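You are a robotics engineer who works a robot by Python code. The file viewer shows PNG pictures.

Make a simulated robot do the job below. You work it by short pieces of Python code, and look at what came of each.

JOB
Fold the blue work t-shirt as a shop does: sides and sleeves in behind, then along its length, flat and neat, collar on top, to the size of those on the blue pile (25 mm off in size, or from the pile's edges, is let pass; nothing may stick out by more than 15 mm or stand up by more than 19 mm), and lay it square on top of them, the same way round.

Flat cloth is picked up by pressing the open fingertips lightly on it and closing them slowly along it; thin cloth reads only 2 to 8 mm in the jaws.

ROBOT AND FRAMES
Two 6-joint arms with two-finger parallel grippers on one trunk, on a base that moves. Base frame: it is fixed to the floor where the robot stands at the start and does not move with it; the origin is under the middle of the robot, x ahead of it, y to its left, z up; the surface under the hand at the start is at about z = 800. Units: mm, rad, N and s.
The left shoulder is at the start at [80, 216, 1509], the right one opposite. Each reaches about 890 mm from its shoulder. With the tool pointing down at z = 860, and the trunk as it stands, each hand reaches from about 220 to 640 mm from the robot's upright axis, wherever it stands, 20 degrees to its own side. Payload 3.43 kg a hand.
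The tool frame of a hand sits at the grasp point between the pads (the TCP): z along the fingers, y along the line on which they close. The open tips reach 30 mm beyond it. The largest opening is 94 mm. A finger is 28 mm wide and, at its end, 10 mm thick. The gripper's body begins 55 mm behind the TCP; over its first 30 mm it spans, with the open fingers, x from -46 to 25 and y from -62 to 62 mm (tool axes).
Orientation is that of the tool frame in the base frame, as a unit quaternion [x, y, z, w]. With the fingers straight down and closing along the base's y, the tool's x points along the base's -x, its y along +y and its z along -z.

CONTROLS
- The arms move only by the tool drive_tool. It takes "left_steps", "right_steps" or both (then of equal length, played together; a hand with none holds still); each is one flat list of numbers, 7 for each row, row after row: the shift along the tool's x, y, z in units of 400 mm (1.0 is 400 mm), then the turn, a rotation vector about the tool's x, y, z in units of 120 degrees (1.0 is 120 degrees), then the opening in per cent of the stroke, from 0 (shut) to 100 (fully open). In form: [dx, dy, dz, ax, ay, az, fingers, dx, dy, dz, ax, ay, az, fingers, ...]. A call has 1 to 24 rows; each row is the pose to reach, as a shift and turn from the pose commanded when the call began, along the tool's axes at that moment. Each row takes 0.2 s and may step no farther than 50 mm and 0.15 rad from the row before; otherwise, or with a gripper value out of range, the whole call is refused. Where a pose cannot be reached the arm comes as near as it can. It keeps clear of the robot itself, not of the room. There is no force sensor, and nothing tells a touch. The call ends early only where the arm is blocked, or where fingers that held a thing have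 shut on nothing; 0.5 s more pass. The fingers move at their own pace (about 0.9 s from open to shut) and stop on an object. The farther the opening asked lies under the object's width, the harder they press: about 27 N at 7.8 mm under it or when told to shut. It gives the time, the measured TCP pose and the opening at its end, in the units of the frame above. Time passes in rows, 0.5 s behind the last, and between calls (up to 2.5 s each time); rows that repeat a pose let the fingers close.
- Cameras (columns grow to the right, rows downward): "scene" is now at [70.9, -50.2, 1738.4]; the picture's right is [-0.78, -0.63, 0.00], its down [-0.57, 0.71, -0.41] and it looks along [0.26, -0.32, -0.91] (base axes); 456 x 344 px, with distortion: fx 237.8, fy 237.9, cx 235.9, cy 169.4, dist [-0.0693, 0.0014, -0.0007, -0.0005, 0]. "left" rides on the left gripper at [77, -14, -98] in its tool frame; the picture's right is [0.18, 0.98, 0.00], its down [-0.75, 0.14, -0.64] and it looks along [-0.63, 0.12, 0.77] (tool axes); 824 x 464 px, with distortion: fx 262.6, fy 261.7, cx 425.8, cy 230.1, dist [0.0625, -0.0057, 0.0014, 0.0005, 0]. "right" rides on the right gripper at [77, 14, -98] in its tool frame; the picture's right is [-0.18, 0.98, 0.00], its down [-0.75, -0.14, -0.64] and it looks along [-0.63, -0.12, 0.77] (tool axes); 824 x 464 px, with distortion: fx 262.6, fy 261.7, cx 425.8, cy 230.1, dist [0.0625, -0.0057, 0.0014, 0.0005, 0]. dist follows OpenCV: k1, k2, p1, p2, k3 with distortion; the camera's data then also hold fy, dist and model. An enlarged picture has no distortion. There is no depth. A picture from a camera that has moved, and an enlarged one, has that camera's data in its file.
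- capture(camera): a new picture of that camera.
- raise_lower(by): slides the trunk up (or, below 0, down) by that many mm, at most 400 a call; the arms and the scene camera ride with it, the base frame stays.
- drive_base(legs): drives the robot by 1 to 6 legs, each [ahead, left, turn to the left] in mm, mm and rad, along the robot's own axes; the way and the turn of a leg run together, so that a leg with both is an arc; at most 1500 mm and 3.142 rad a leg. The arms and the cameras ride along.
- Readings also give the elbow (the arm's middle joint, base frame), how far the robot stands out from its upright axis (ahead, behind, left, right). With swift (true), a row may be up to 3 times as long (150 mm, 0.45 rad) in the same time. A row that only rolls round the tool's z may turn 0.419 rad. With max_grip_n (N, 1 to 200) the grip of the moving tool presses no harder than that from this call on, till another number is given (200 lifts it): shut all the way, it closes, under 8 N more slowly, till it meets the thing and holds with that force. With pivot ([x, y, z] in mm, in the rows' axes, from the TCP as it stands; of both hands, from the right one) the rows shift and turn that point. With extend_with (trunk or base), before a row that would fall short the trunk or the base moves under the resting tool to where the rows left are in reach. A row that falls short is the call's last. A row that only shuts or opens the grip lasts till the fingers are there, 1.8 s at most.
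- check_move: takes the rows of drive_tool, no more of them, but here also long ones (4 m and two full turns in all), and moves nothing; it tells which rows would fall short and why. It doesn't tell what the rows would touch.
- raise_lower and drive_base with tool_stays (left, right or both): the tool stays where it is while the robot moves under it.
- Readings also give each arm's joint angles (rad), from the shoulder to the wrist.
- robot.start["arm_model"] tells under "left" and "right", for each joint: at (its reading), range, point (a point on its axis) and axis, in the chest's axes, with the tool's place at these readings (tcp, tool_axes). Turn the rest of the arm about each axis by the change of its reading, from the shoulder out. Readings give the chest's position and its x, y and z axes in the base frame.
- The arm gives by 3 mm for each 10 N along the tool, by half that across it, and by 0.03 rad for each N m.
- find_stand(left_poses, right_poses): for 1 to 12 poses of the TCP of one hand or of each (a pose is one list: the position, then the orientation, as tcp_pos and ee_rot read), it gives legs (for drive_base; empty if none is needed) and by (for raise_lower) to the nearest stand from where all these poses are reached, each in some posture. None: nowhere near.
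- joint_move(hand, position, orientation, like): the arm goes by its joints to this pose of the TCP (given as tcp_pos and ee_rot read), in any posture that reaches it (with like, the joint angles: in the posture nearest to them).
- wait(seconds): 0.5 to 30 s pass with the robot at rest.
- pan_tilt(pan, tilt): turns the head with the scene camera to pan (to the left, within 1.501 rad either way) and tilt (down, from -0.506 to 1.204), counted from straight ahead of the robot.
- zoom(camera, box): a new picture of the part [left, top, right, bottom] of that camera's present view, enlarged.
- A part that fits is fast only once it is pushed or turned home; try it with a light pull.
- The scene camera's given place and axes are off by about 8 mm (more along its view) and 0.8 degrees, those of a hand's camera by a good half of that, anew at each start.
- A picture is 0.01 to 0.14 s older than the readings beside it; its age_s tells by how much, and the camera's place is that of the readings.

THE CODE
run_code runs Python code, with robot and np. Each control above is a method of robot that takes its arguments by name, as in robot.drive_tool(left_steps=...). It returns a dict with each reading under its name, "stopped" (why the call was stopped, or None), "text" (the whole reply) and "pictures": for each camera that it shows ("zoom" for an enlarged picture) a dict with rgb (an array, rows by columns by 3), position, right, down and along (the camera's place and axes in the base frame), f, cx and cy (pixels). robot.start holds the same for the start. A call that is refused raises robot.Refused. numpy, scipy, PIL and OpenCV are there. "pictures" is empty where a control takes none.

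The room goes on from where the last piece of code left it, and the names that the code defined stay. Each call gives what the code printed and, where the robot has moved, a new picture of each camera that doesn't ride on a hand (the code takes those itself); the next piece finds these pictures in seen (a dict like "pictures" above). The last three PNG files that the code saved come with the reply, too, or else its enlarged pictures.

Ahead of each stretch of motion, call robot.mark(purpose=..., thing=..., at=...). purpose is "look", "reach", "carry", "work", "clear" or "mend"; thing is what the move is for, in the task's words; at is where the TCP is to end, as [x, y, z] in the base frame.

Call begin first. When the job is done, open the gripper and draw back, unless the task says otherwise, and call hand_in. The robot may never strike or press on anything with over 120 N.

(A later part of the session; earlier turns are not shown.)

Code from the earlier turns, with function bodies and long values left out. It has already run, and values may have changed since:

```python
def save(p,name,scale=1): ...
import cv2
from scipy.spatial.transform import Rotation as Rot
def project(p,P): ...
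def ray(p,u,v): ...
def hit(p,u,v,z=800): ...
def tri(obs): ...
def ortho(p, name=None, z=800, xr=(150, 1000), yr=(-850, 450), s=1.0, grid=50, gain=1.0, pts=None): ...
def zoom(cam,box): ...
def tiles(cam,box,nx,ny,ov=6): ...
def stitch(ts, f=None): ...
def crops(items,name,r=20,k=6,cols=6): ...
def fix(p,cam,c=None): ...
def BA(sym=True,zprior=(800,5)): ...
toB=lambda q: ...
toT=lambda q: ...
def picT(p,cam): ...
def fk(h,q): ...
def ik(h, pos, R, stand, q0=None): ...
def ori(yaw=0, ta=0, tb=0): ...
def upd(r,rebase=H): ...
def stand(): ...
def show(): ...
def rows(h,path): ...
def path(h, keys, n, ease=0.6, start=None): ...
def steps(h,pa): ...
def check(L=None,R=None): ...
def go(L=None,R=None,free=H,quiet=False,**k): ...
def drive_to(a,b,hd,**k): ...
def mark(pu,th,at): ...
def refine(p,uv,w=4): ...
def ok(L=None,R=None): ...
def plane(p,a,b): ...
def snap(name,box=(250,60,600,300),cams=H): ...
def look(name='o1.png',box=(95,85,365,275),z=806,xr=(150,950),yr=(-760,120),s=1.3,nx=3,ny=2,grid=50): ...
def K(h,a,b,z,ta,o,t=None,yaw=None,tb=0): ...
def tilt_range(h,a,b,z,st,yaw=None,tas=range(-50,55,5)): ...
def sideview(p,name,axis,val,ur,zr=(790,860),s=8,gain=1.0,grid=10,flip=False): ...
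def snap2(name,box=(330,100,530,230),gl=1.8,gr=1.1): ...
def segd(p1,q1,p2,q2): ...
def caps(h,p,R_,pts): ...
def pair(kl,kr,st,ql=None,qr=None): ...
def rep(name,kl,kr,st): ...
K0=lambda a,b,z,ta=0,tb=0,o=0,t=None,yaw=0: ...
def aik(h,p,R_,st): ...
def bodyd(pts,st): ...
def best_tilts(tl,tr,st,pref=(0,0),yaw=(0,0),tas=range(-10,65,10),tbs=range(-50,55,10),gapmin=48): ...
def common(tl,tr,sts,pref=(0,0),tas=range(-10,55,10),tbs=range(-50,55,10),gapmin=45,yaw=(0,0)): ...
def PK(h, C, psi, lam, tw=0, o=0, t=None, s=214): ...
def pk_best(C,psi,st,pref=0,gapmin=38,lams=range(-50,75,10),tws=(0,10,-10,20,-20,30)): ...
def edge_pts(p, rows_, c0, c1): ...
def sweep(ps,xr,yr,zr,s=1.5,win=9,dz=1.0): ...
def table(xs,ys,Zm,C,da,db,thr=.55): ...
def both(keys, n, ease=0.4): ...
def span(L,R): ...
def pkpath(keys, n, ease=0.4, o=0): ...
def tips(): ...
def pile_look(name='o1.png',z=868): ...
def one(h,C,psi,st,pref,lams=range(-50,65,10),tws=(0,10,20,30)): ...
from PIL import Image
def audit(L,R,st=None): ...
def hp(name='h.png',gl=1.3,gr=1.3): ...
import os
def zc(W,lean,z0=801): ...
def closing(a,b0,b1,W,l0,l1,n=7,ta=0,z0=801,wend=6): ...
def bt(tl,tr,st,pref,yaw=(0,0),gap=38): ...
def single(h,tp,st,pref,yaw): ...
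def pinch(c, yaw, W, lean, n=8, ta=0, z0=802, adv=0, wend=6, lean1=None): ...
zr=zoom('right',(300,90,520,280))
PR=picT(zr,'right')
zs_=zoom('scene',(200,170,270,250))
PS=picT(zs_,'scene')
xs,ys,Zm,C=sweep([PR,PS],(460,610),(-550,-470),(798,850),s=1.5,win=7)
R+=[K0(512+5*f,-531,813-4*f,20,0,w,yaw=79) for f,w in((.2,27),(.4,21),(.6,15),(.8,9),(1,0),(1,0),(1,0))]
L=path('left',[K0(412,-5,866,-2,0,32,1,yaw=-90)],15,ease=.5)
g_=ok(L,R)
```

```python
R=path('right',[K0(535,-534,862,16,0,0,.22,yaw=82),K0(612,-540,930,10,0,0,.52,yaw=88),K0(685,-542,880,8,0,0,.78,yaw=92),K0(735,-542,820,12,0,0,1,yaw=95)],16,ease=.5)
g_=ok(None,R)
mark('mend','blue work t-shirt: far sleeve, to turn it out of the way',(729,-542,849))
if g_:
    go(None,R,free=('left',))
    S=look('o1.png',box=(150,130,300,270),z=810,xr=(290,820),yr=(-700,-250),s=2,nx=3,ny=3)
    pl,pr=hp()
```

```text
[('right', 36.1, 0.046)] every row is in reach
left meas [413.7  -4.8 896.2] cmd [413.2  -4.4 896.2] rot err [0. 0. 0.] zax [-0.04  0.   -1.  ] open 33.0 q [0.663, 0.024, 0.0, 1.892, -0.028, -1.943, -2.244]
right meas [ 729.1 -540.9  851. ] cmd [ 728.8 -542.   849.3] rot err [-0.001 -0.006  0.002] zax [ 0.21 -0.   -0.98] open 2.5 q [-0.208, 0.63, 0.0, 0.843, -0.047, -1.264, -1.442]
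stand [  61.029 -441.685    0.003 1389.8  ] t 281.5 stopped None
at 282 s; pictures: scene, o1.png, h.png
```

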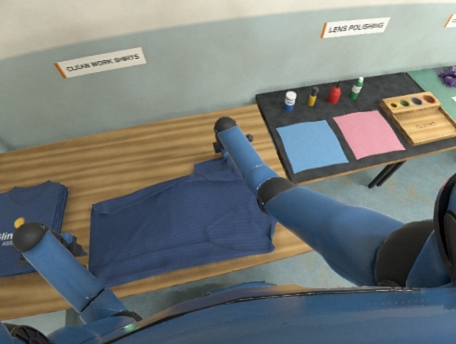

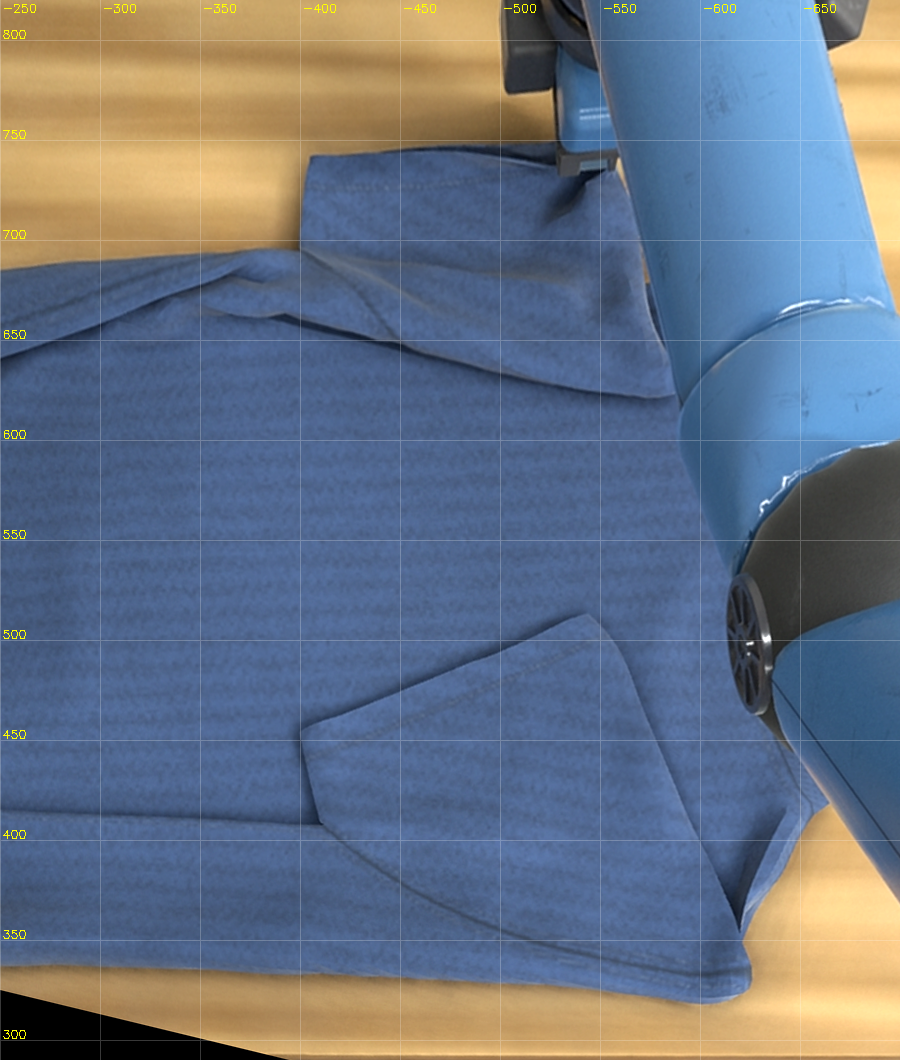

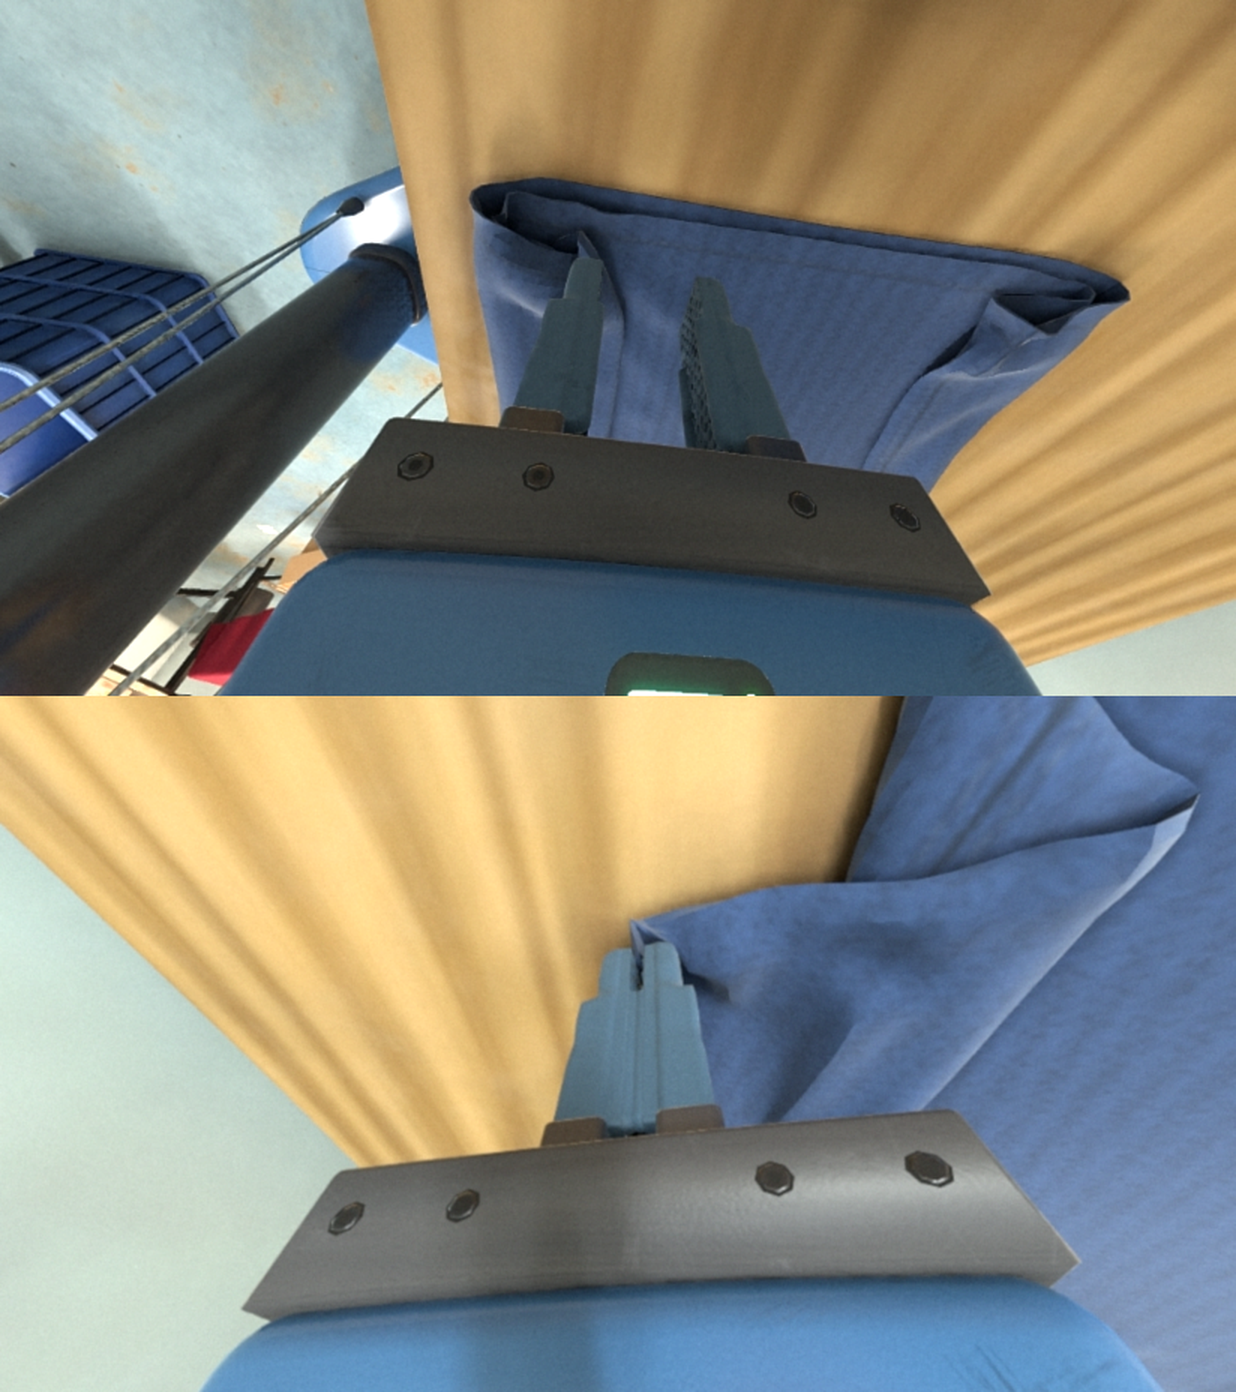

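```python
R=path('right',[K0(738,-542,822,12,0,28,.28,yaw=95),K0(725,-542,868,10,0,32,.48,yaw=96),K0(620,-540,880,2,0,32,.76,yaw=102),K0(530,-536,866,-10,0,32,1,yaw=108)],17,ease=.3)
g_=ok(None,R)
mark('mend','blue work t-shirt: near side flap and sleeve',(535,-536,896))
if g_:
    go(None,R)
    S=look('o1.png',box=(65,130,300,290),z=810,xr=(270,800),yr=(-700,140),s=1.8,nx=4,ny=3)
    pl,pr=hp()
```

```text
[('right', 31.8, 0.056)] every row is in reach
left meas [413.4  -4.9 896.3] cmd [413.7  -4.8 896.2] rot err [0. 0. 0.] zax [-0.04  0.   -1.  ] open 33.0 q [0.663, 0.024, 0.0, 1.892, -0.028, -1.943, -2.244]
right meas [ 534.7 -536.2  896.8] cmd [ 535.2 -536.   895.5] rot err [ 0.006 -0.007 -0.003] zax [-0.17  0.01 -0.99] open 31.3 q [-0.271, 0.258, 0.0, 1.587, 0.056, -2.004, -1.59]
stand [  60.634 -441.747    0.003 1389.9  ] t 285.6 stopped None
at 286 s; pictures: scene, o1.png, h.png
```

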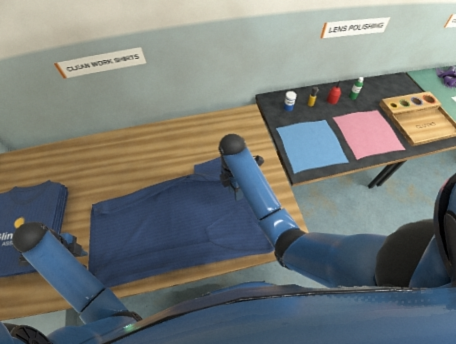

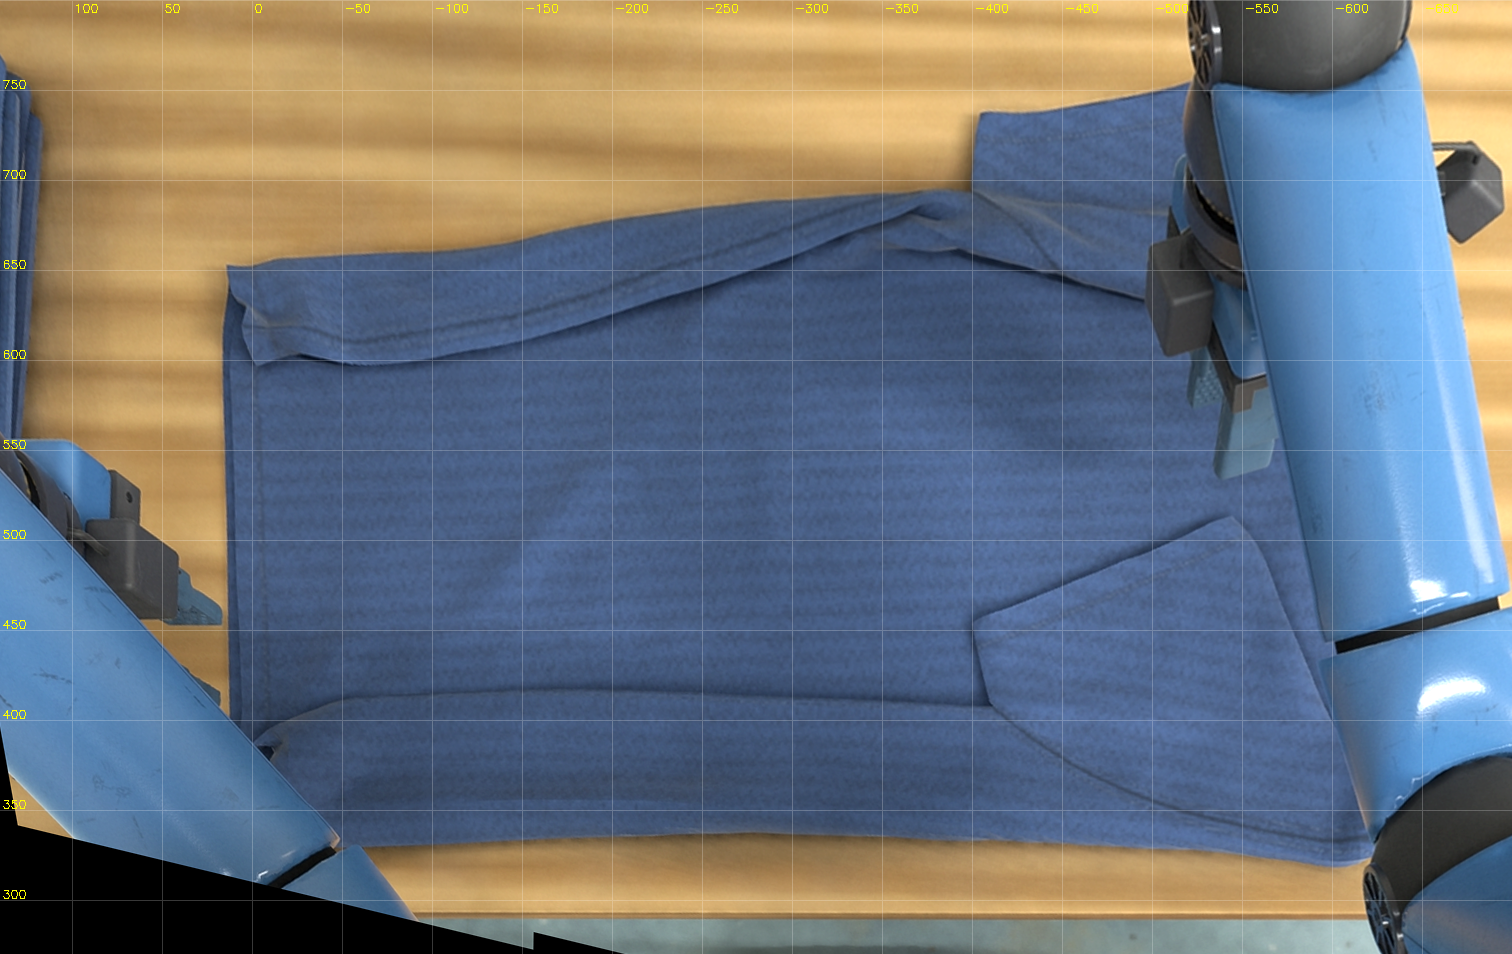

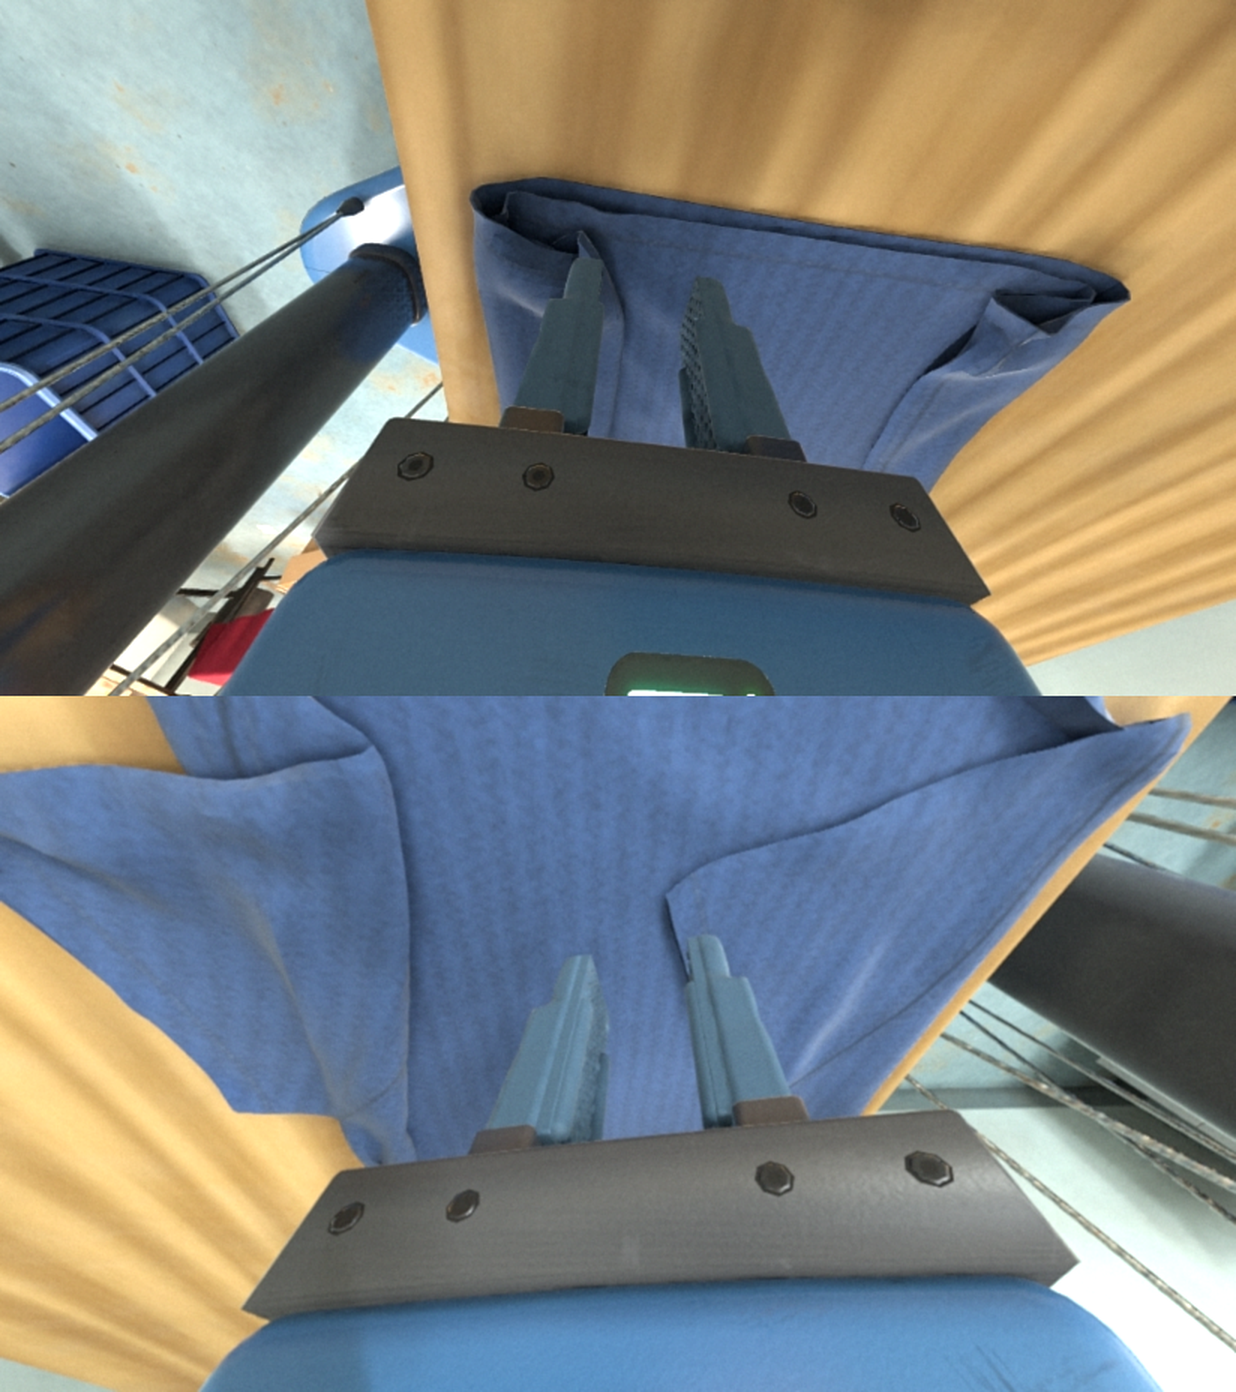

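```python
zl=zoom('left',(300,100,460,260));PL=picT(zl,'left')
zs_=zoom('scene',(75,235,135,295));PS=picT(zs_,'scene')
A=np.clip(zl['rgb']*1.8,0,255).astype(np.uint8);B=np.clip(zs_['rgb']*1.6,0,255).astype(np.uint8)
print(A.shape,B.shape,PL['position'],PS['position'])
Image.fromarray(np.hstack([cv2.resize(A,(900,900),interpolation=cv2.INTER_CUBIC),cv2.resize(B,(900,900),interpolation=cv2.INTER_CUBIC)])).save('z.png')
ims=[]
for z in (810,820,830):
    col=[]
    for P in (PL,PS):
        ortho(P,'a.png',z=z,xr=(315,435),yr=(-80,40),s=4,grid=20,gain=1.7);col.append(np.array(Image.open('a.png')))
    ims.append(np.vstack(col))
Image.fromarray(np.hstack(ims)).save('o1.png');os.remove('a.png')
zr=zoom('right',(380,60,560,220));PR=picT(zr,'right');zs2=zoom('scene',(200,180,260,240));PS2=picT(zs2,'scene')
col=[]
for P in (PR,PS2):
    ortho(P,'a.png',z=810,xr=(450,550),yr=(-590,-480),s=6,grid=10,gain=1.3);col.append(np.array(Image.open('a.png')))
Image.fromarray(np.hstack(col)).save('o2.png');os.remove('a.png')
```

```text
(460, 824, 3) (347, 456, 3) [403.26667887  75.14290969 999.58901104] [ 165.44727856 -456.41520254 1643.40949039]
at 286 s; pictures: z.png, o1.png, o2.png
```

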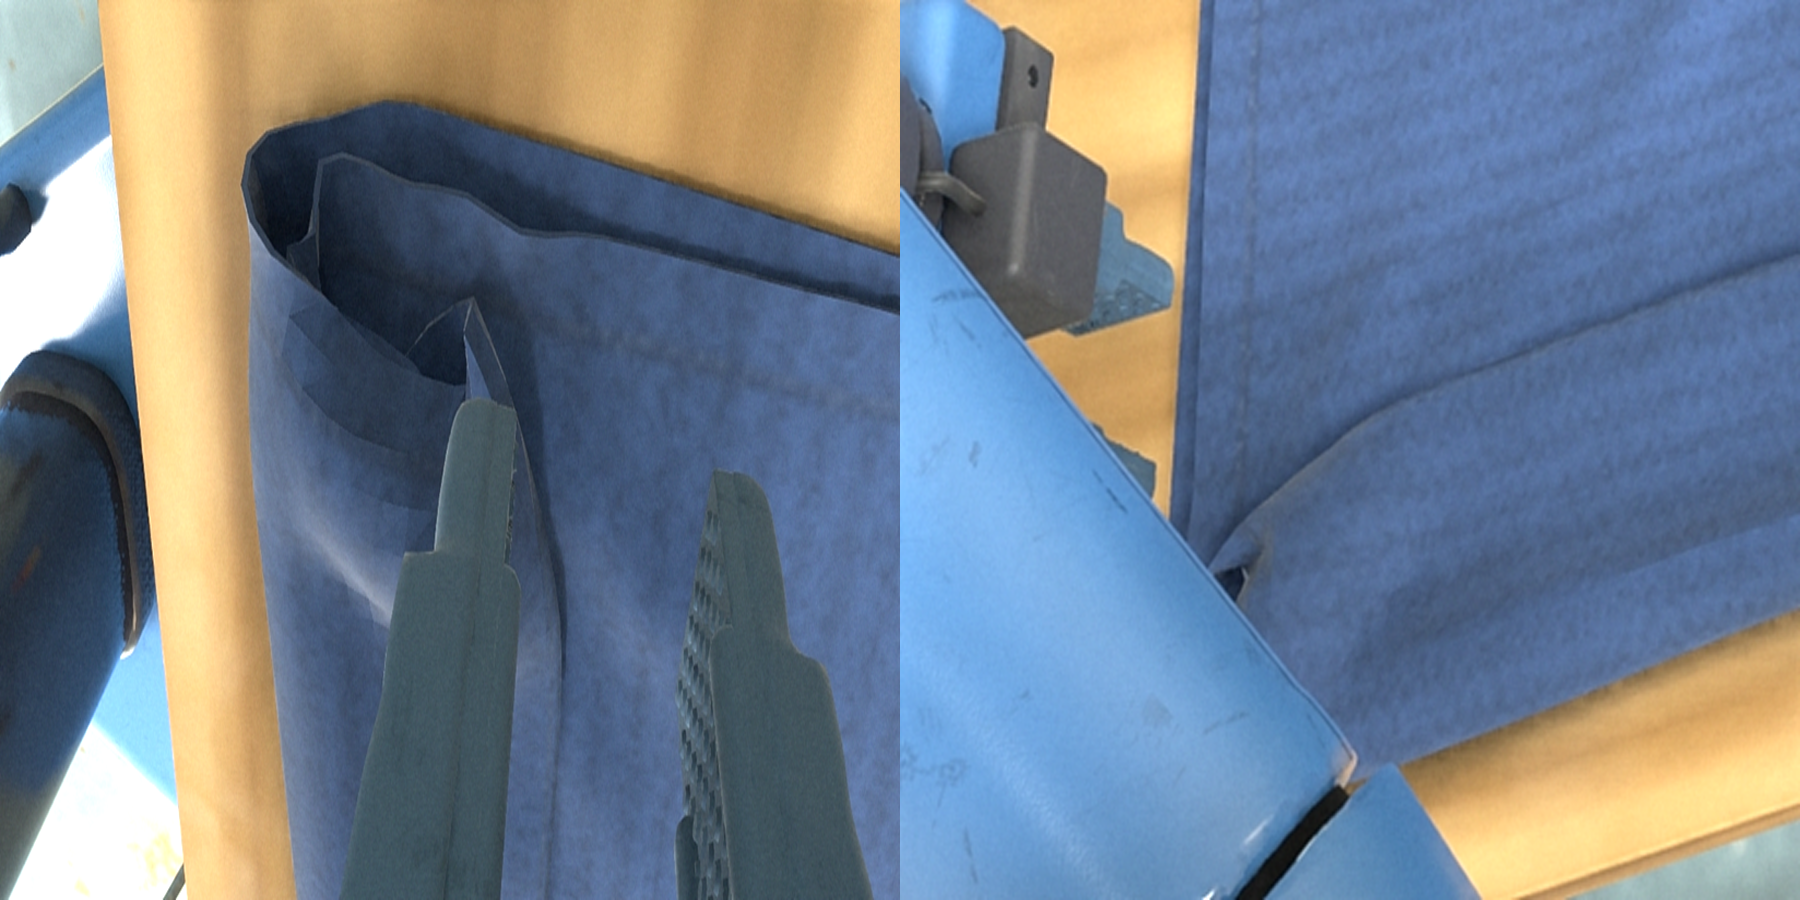

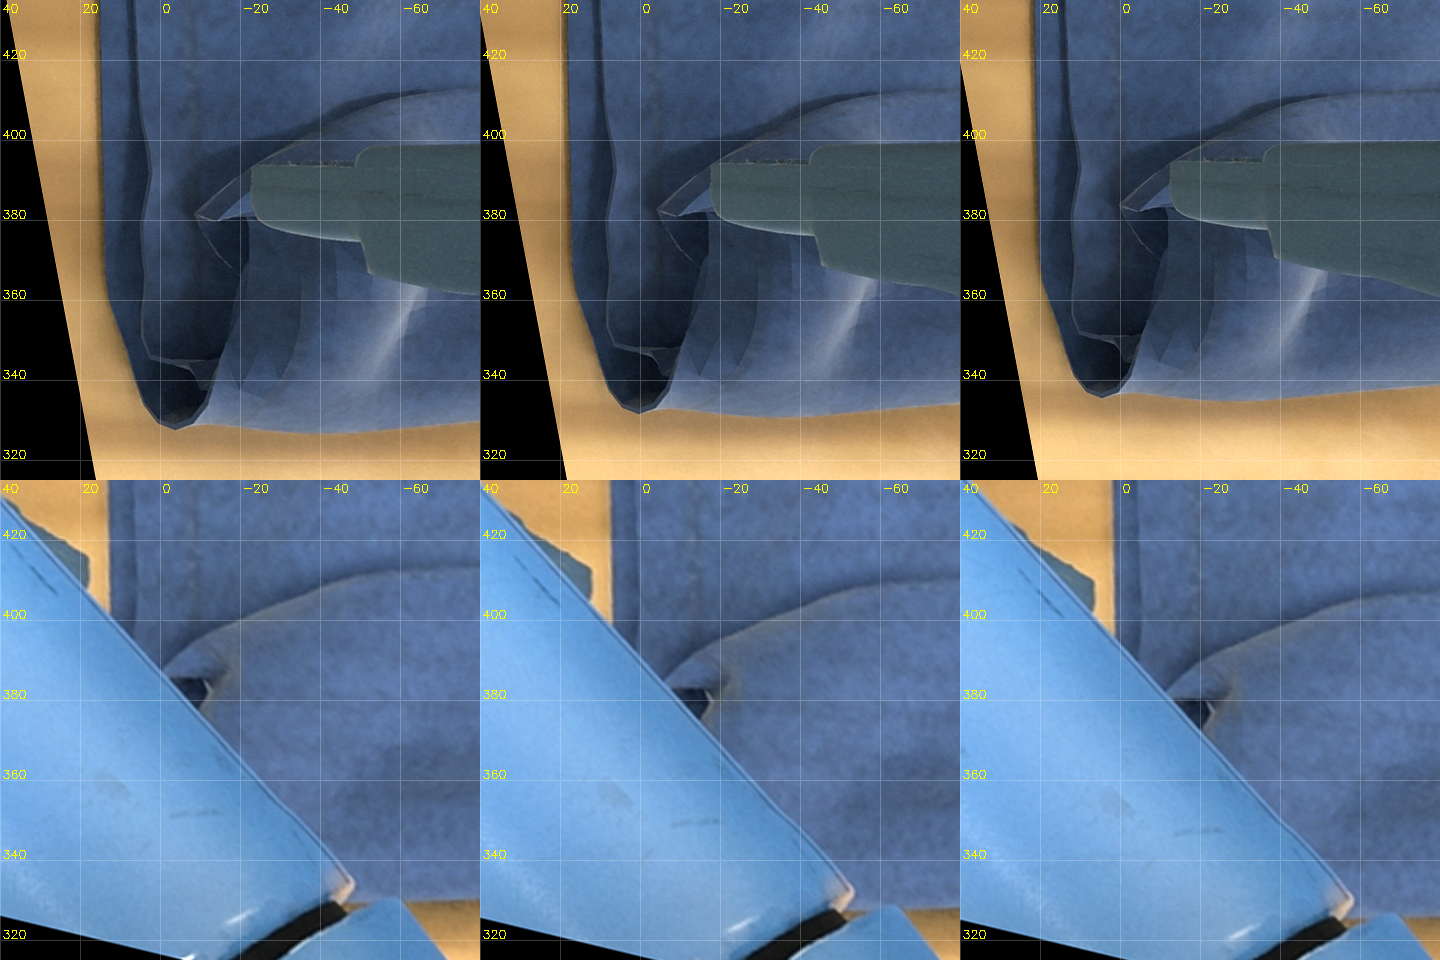

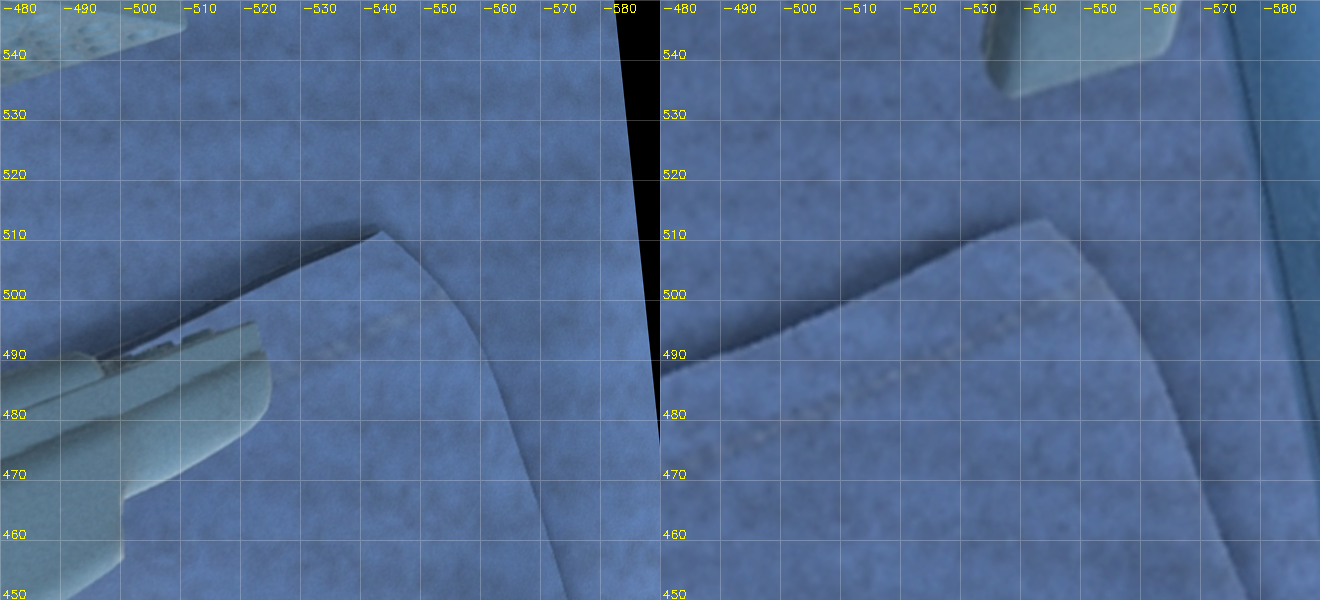

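```python
l0,l1,lc=pinch((384,-21),-62,32,-15,adv=-5,z0=806.5,n=7)
r0,r1,rc=pinch((498,-535.5),112,32,20,adv=5,z0=805,n=7)
l1=(l1[0]+np.array([10,5,-6]),pinch((384,-21),-70,32,-8)[0][1],32)
r1=(r1[0]+np.array([10,3,-6]),pinch((498,-535),110,32,15)[0][1],32)
L=path('left',[l1+(.55,),l0+(1,)],7,ease=.6)+lc
R=path('right',[r1+(.55,),r0+(1,)],7,ease=.6)+rc
g_=ok(L,R)
print([np.round(x[0]+30*x[1][:,2]) for x in L[::3]],[np.round(x[0]+30*x[1][:,2]) for x in R[::3]])
mark('mend','blue work t-shirt: near side flap and sleeve',(503,-533,837))
if g_:
    go(L,R,free=())
    zs=snap2('z.png',box=(300,60,560,240),gl=1.7,gr=1.3)
```

```text
[('left', 13.6, 0.131), ('right', 14.0, 0.05)] every row is in reach
[array([410.,  -6., 863.]), array([395., -15., 834.]), array([384., -21., 812.]), array([381., -22., 810.]), array([380., -23., 809.])] [array([ 527., -535.,  864.]), array([ 508., -532.,  835.]), array([ 498., -536.,  813.]), array([ 495., -537.,  810.]), array([ 493., -537.,  808.])]
left meas [386.9 -19.5 837.5] cmd [386.4 -19.7 838.1] rot err [ 0.001  0.002 -0.004] zax [-0.23 -0.12 -0.97] open 2.7 q [0.663, 0.047, 0.0, 1.66, -0.052, -1.963, -1.766]
right meas [ 503.3 -533.4  836.7] cmd [ 502.9 -533.5  836.6] rot err [-0.003  0.002  0.002] zax [-0.32 -0.13 -0.94] open 2.9 q [-0.335, 0.276, 0.0, 1.344, -0.019, -1.97, -1.623]
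stand [  61.014 -441.586    0.003 1389.9  ] t 288.5 stopped None
at 289 s; pictures: scene, z.png
```

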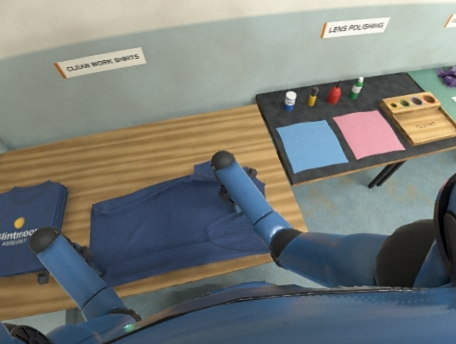

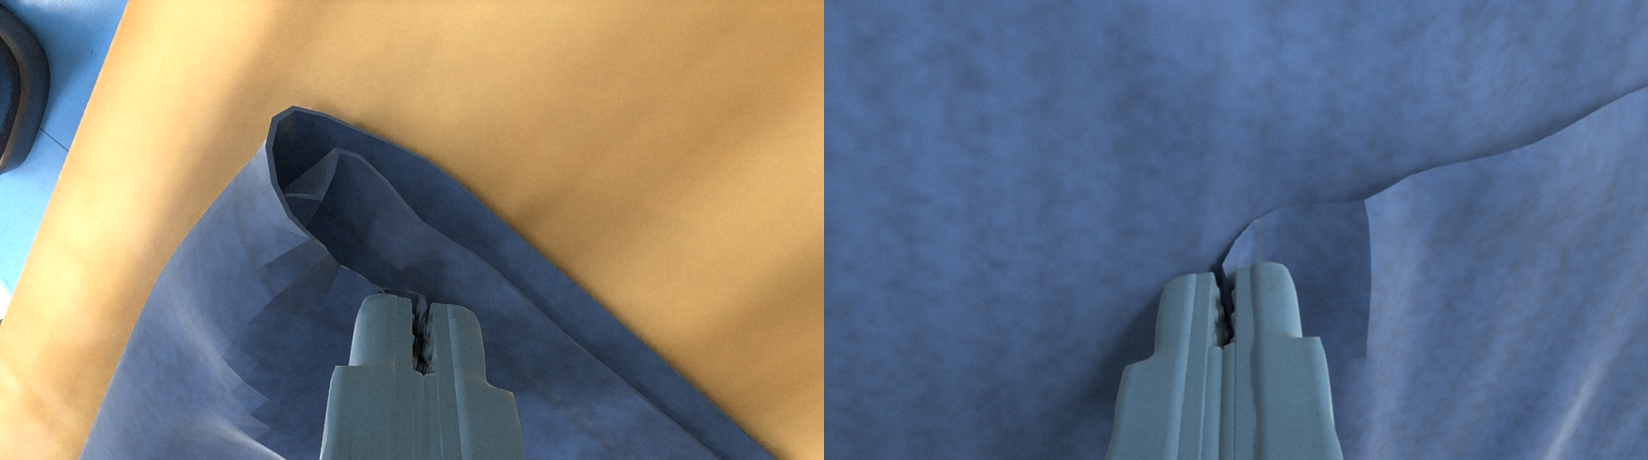

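```python
def KN(c,z,yaw,lean,o,t=None,ta=0):
    R_=Rot.from_euler('z',yaw,degrees=True).as_matrix()@ori(0,ta,lean);k=(np.array([c[0],c[1],z],float)-30*R_[:,2],R_,o)
    return k if t is None else k+(t,)
L=path('left',[KN((398,-12),840,-76,-8,0,.45),KN((428,-2),832,-90,-12,0,1)],10,ease=.6)
R=path('right',[KN((515,-532),850,115,12,0,.45),KN((556,-522),836,118,15,0,1)],10,ease=.6)
g_=ok(L,R)
mark('mend','blue work t-shirt: fold the near side in again',(563,-518,865))
if g_:
    go(L,R,free=())
    S=look('o1.png',box=(65,130,300,290),z=810,xr=(270,800),yr=(-700,140),s=1.8,nx=4,ny=3)
    pl,pr=hp()
```

```text
[('left', 10.3, 0.083), ('right', 13.0, 0.045)] every row is in reach
left meas [434.2  -1.6 861.7] cmd [434.2  -2.  861.3] rot err [-0.001 -0.001 -0.003] zax [-0.21 -0.   -0.98] open 2.7 q [0.585, 0.136, 0.0, 1.634, -0.124, -1.943, -2.197]
right meas [ 562.3 -517.9  864.9] cmd [ 562.9 -518.4  865. ] rot err [-0.001 -0.     0.006] zax [-0.23 -0.12 -0.97] open 2.5 q [-0.335, 0.403, 0.0, 1.26, -0.042, -1.92, -1.737]
stand [  61.029 -441.685    0.003 1389.8  ] t 291.0 stopped None
at 291 s; pictures: scene, o1.png, h.png
```

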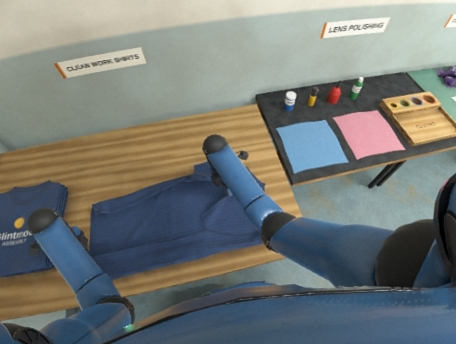

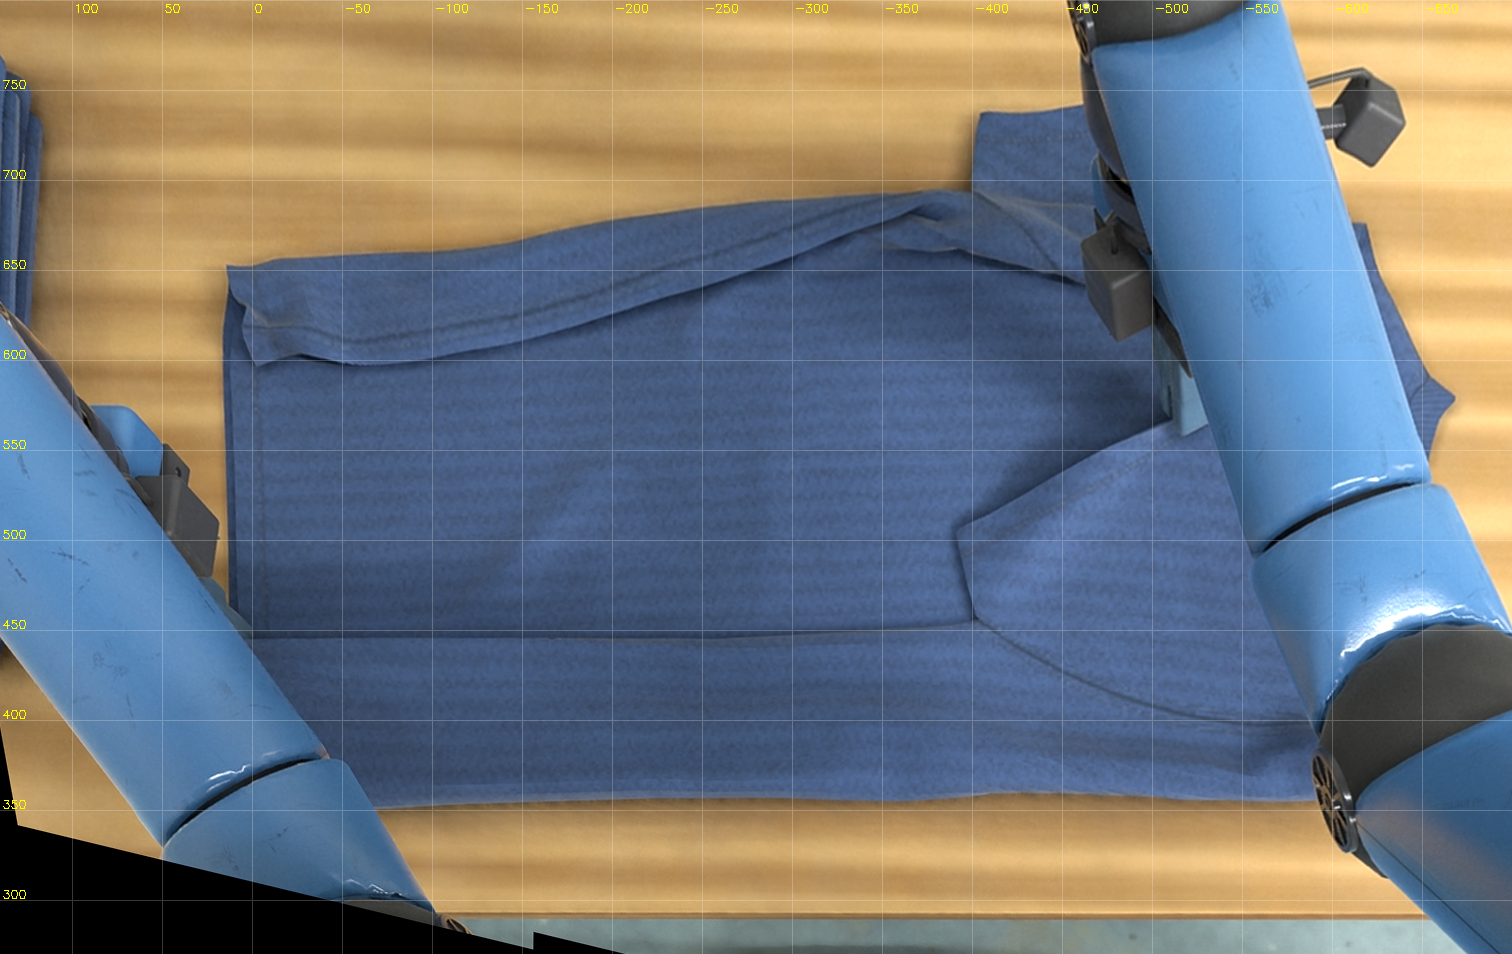

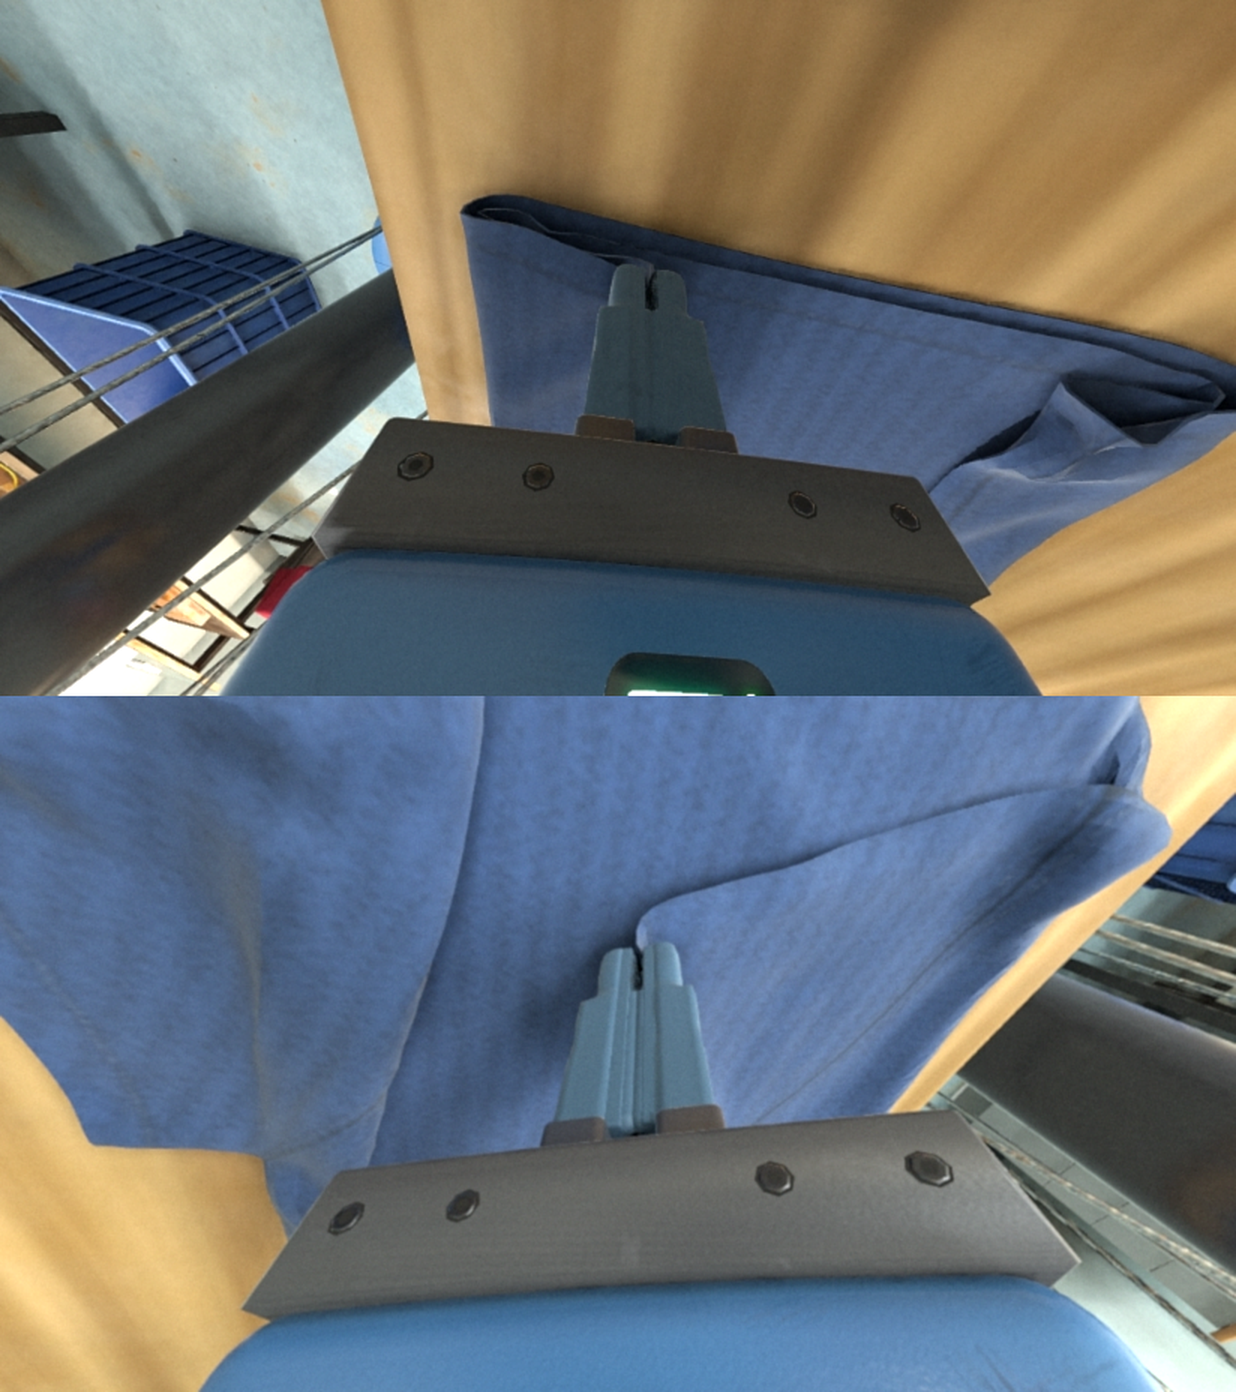

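```python
zr=zoom('right',(620,0,824,170));zl=zoom('left',(270,90,470,230))
Image.fromarray(np.vstack([cv2.resize(np.clip(z['rgb']*g,0,255).astype(np.uint8),(1300,726),interpolation=cv2.INTER_CUBIC) for z,g in((zr,1.2),(zl,1.9))])).save('z.png')
PR=picT(zr,'right');PL=picT(zl,'left')
ortho(PR,'a.png',z=815,xr=(330,450),yr=(-670,-530),s=5,grid=10,gain=1.2);ortho(PL,'b.png',z=812,xr=(330,450),yr=(-100,40),s=5,grid=10,gain=1.8)
Image.fromarray(np.hstack([np.array(Image.open(f)) for f in('b.png','a.png')])).save('o1.png')
for f in('a.png','b.png'): os.remove(f)
```

```text
at 291 s; pictures: z.png, o1.png
```

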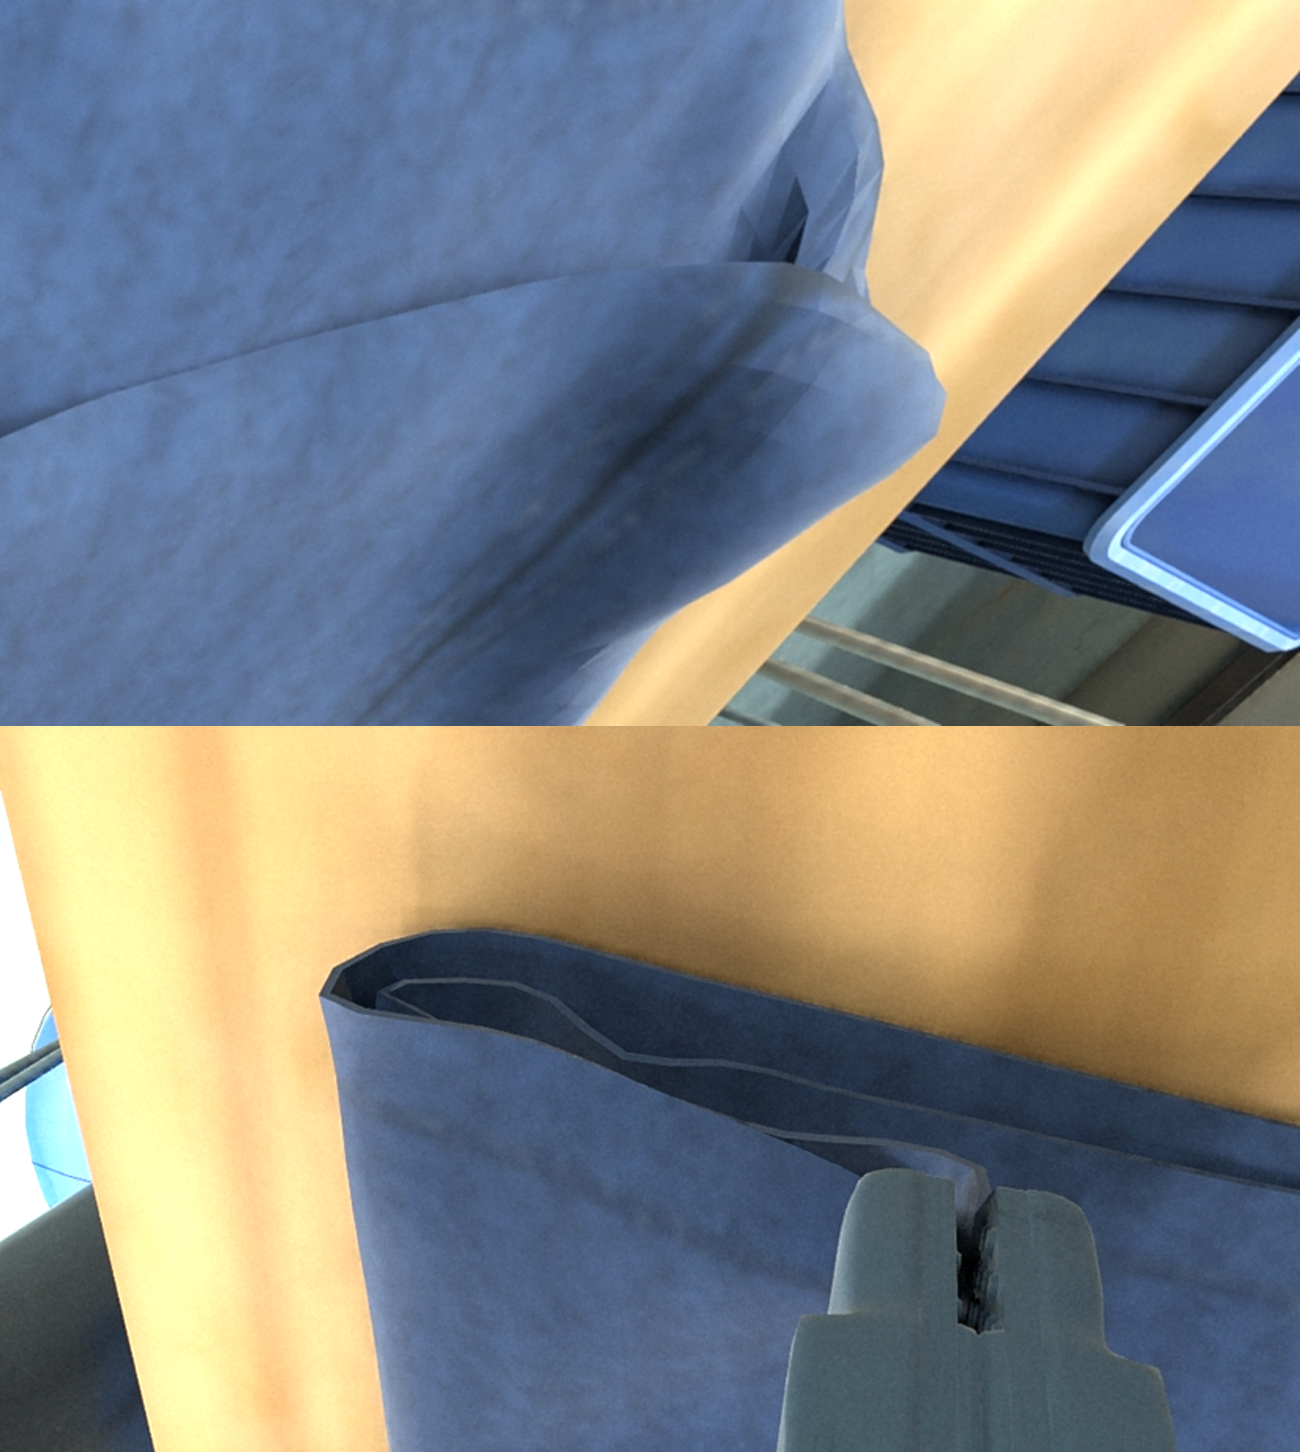

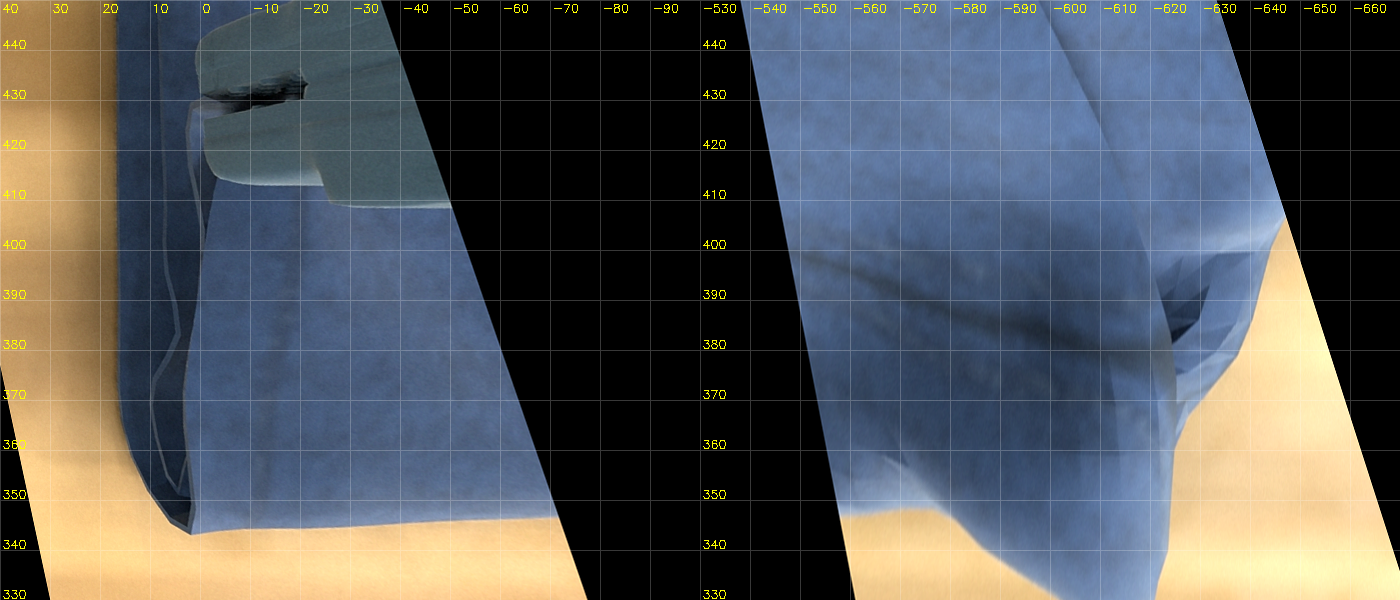

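```python
L=path('left',[KN((431,0),824,-90,-15,0,.5),KN((433,1),813,-90,-18,0,1)],6,ease=.6)
R=path('right',[KN((569,-520),828,118,18,0,.5),KN((576,-518),813,119,22,0,1)],6,ease=.6)
g_=ok(L,R)
if g_:
    go(L,R,free=())
    S=look('o1.png',box=(65,130,300,290),z=812,xr=(270,800),yr=(-700,140),s=1.8,nx=4,ny=3)
    zr=zoom('right',(620,0,824,170));zl=zoom('left',(270,90,470,230))
    Image.fromarray(np.vstack([cv2.resize(np.clip(z['rgb']*g,0,255).astype(np.uint8),(1000,558),interpolation=cv2.INTER_CUBIC) for z,g in((zr,1.2),(zl,1.9))])).save('z.png')
```

```text
[('left', 5.6, 0.026), ('right', 8.5, 0.036)] every row is in reach
left meas [443.    1.9 842.1] cmd [442.3   1.  841.5] rot err [ 0.003 -0.003 -0.008] zax [-0.31  0.01 -0.95] open 2.7 q [0.553, 0.206, 0.0, 1.464, -0.178, -1.929, -2.173]
right meas [ 585.6 -512.3  840.8] cmd [ 585.8 -512.6  840.8] rot err [-0.002 -0.002  0.003] zax [-0.33 -0.18 -0.93] open 2.5 q [-0.34, 0.592, 0.0, 0.846, -0.066, -1.817, -1.74]
stand [  60.931 -441.7      0.003 1389.9  ] t 293.5 stopped None
at 294 s; pictures: scene, o1.png, z.png
```

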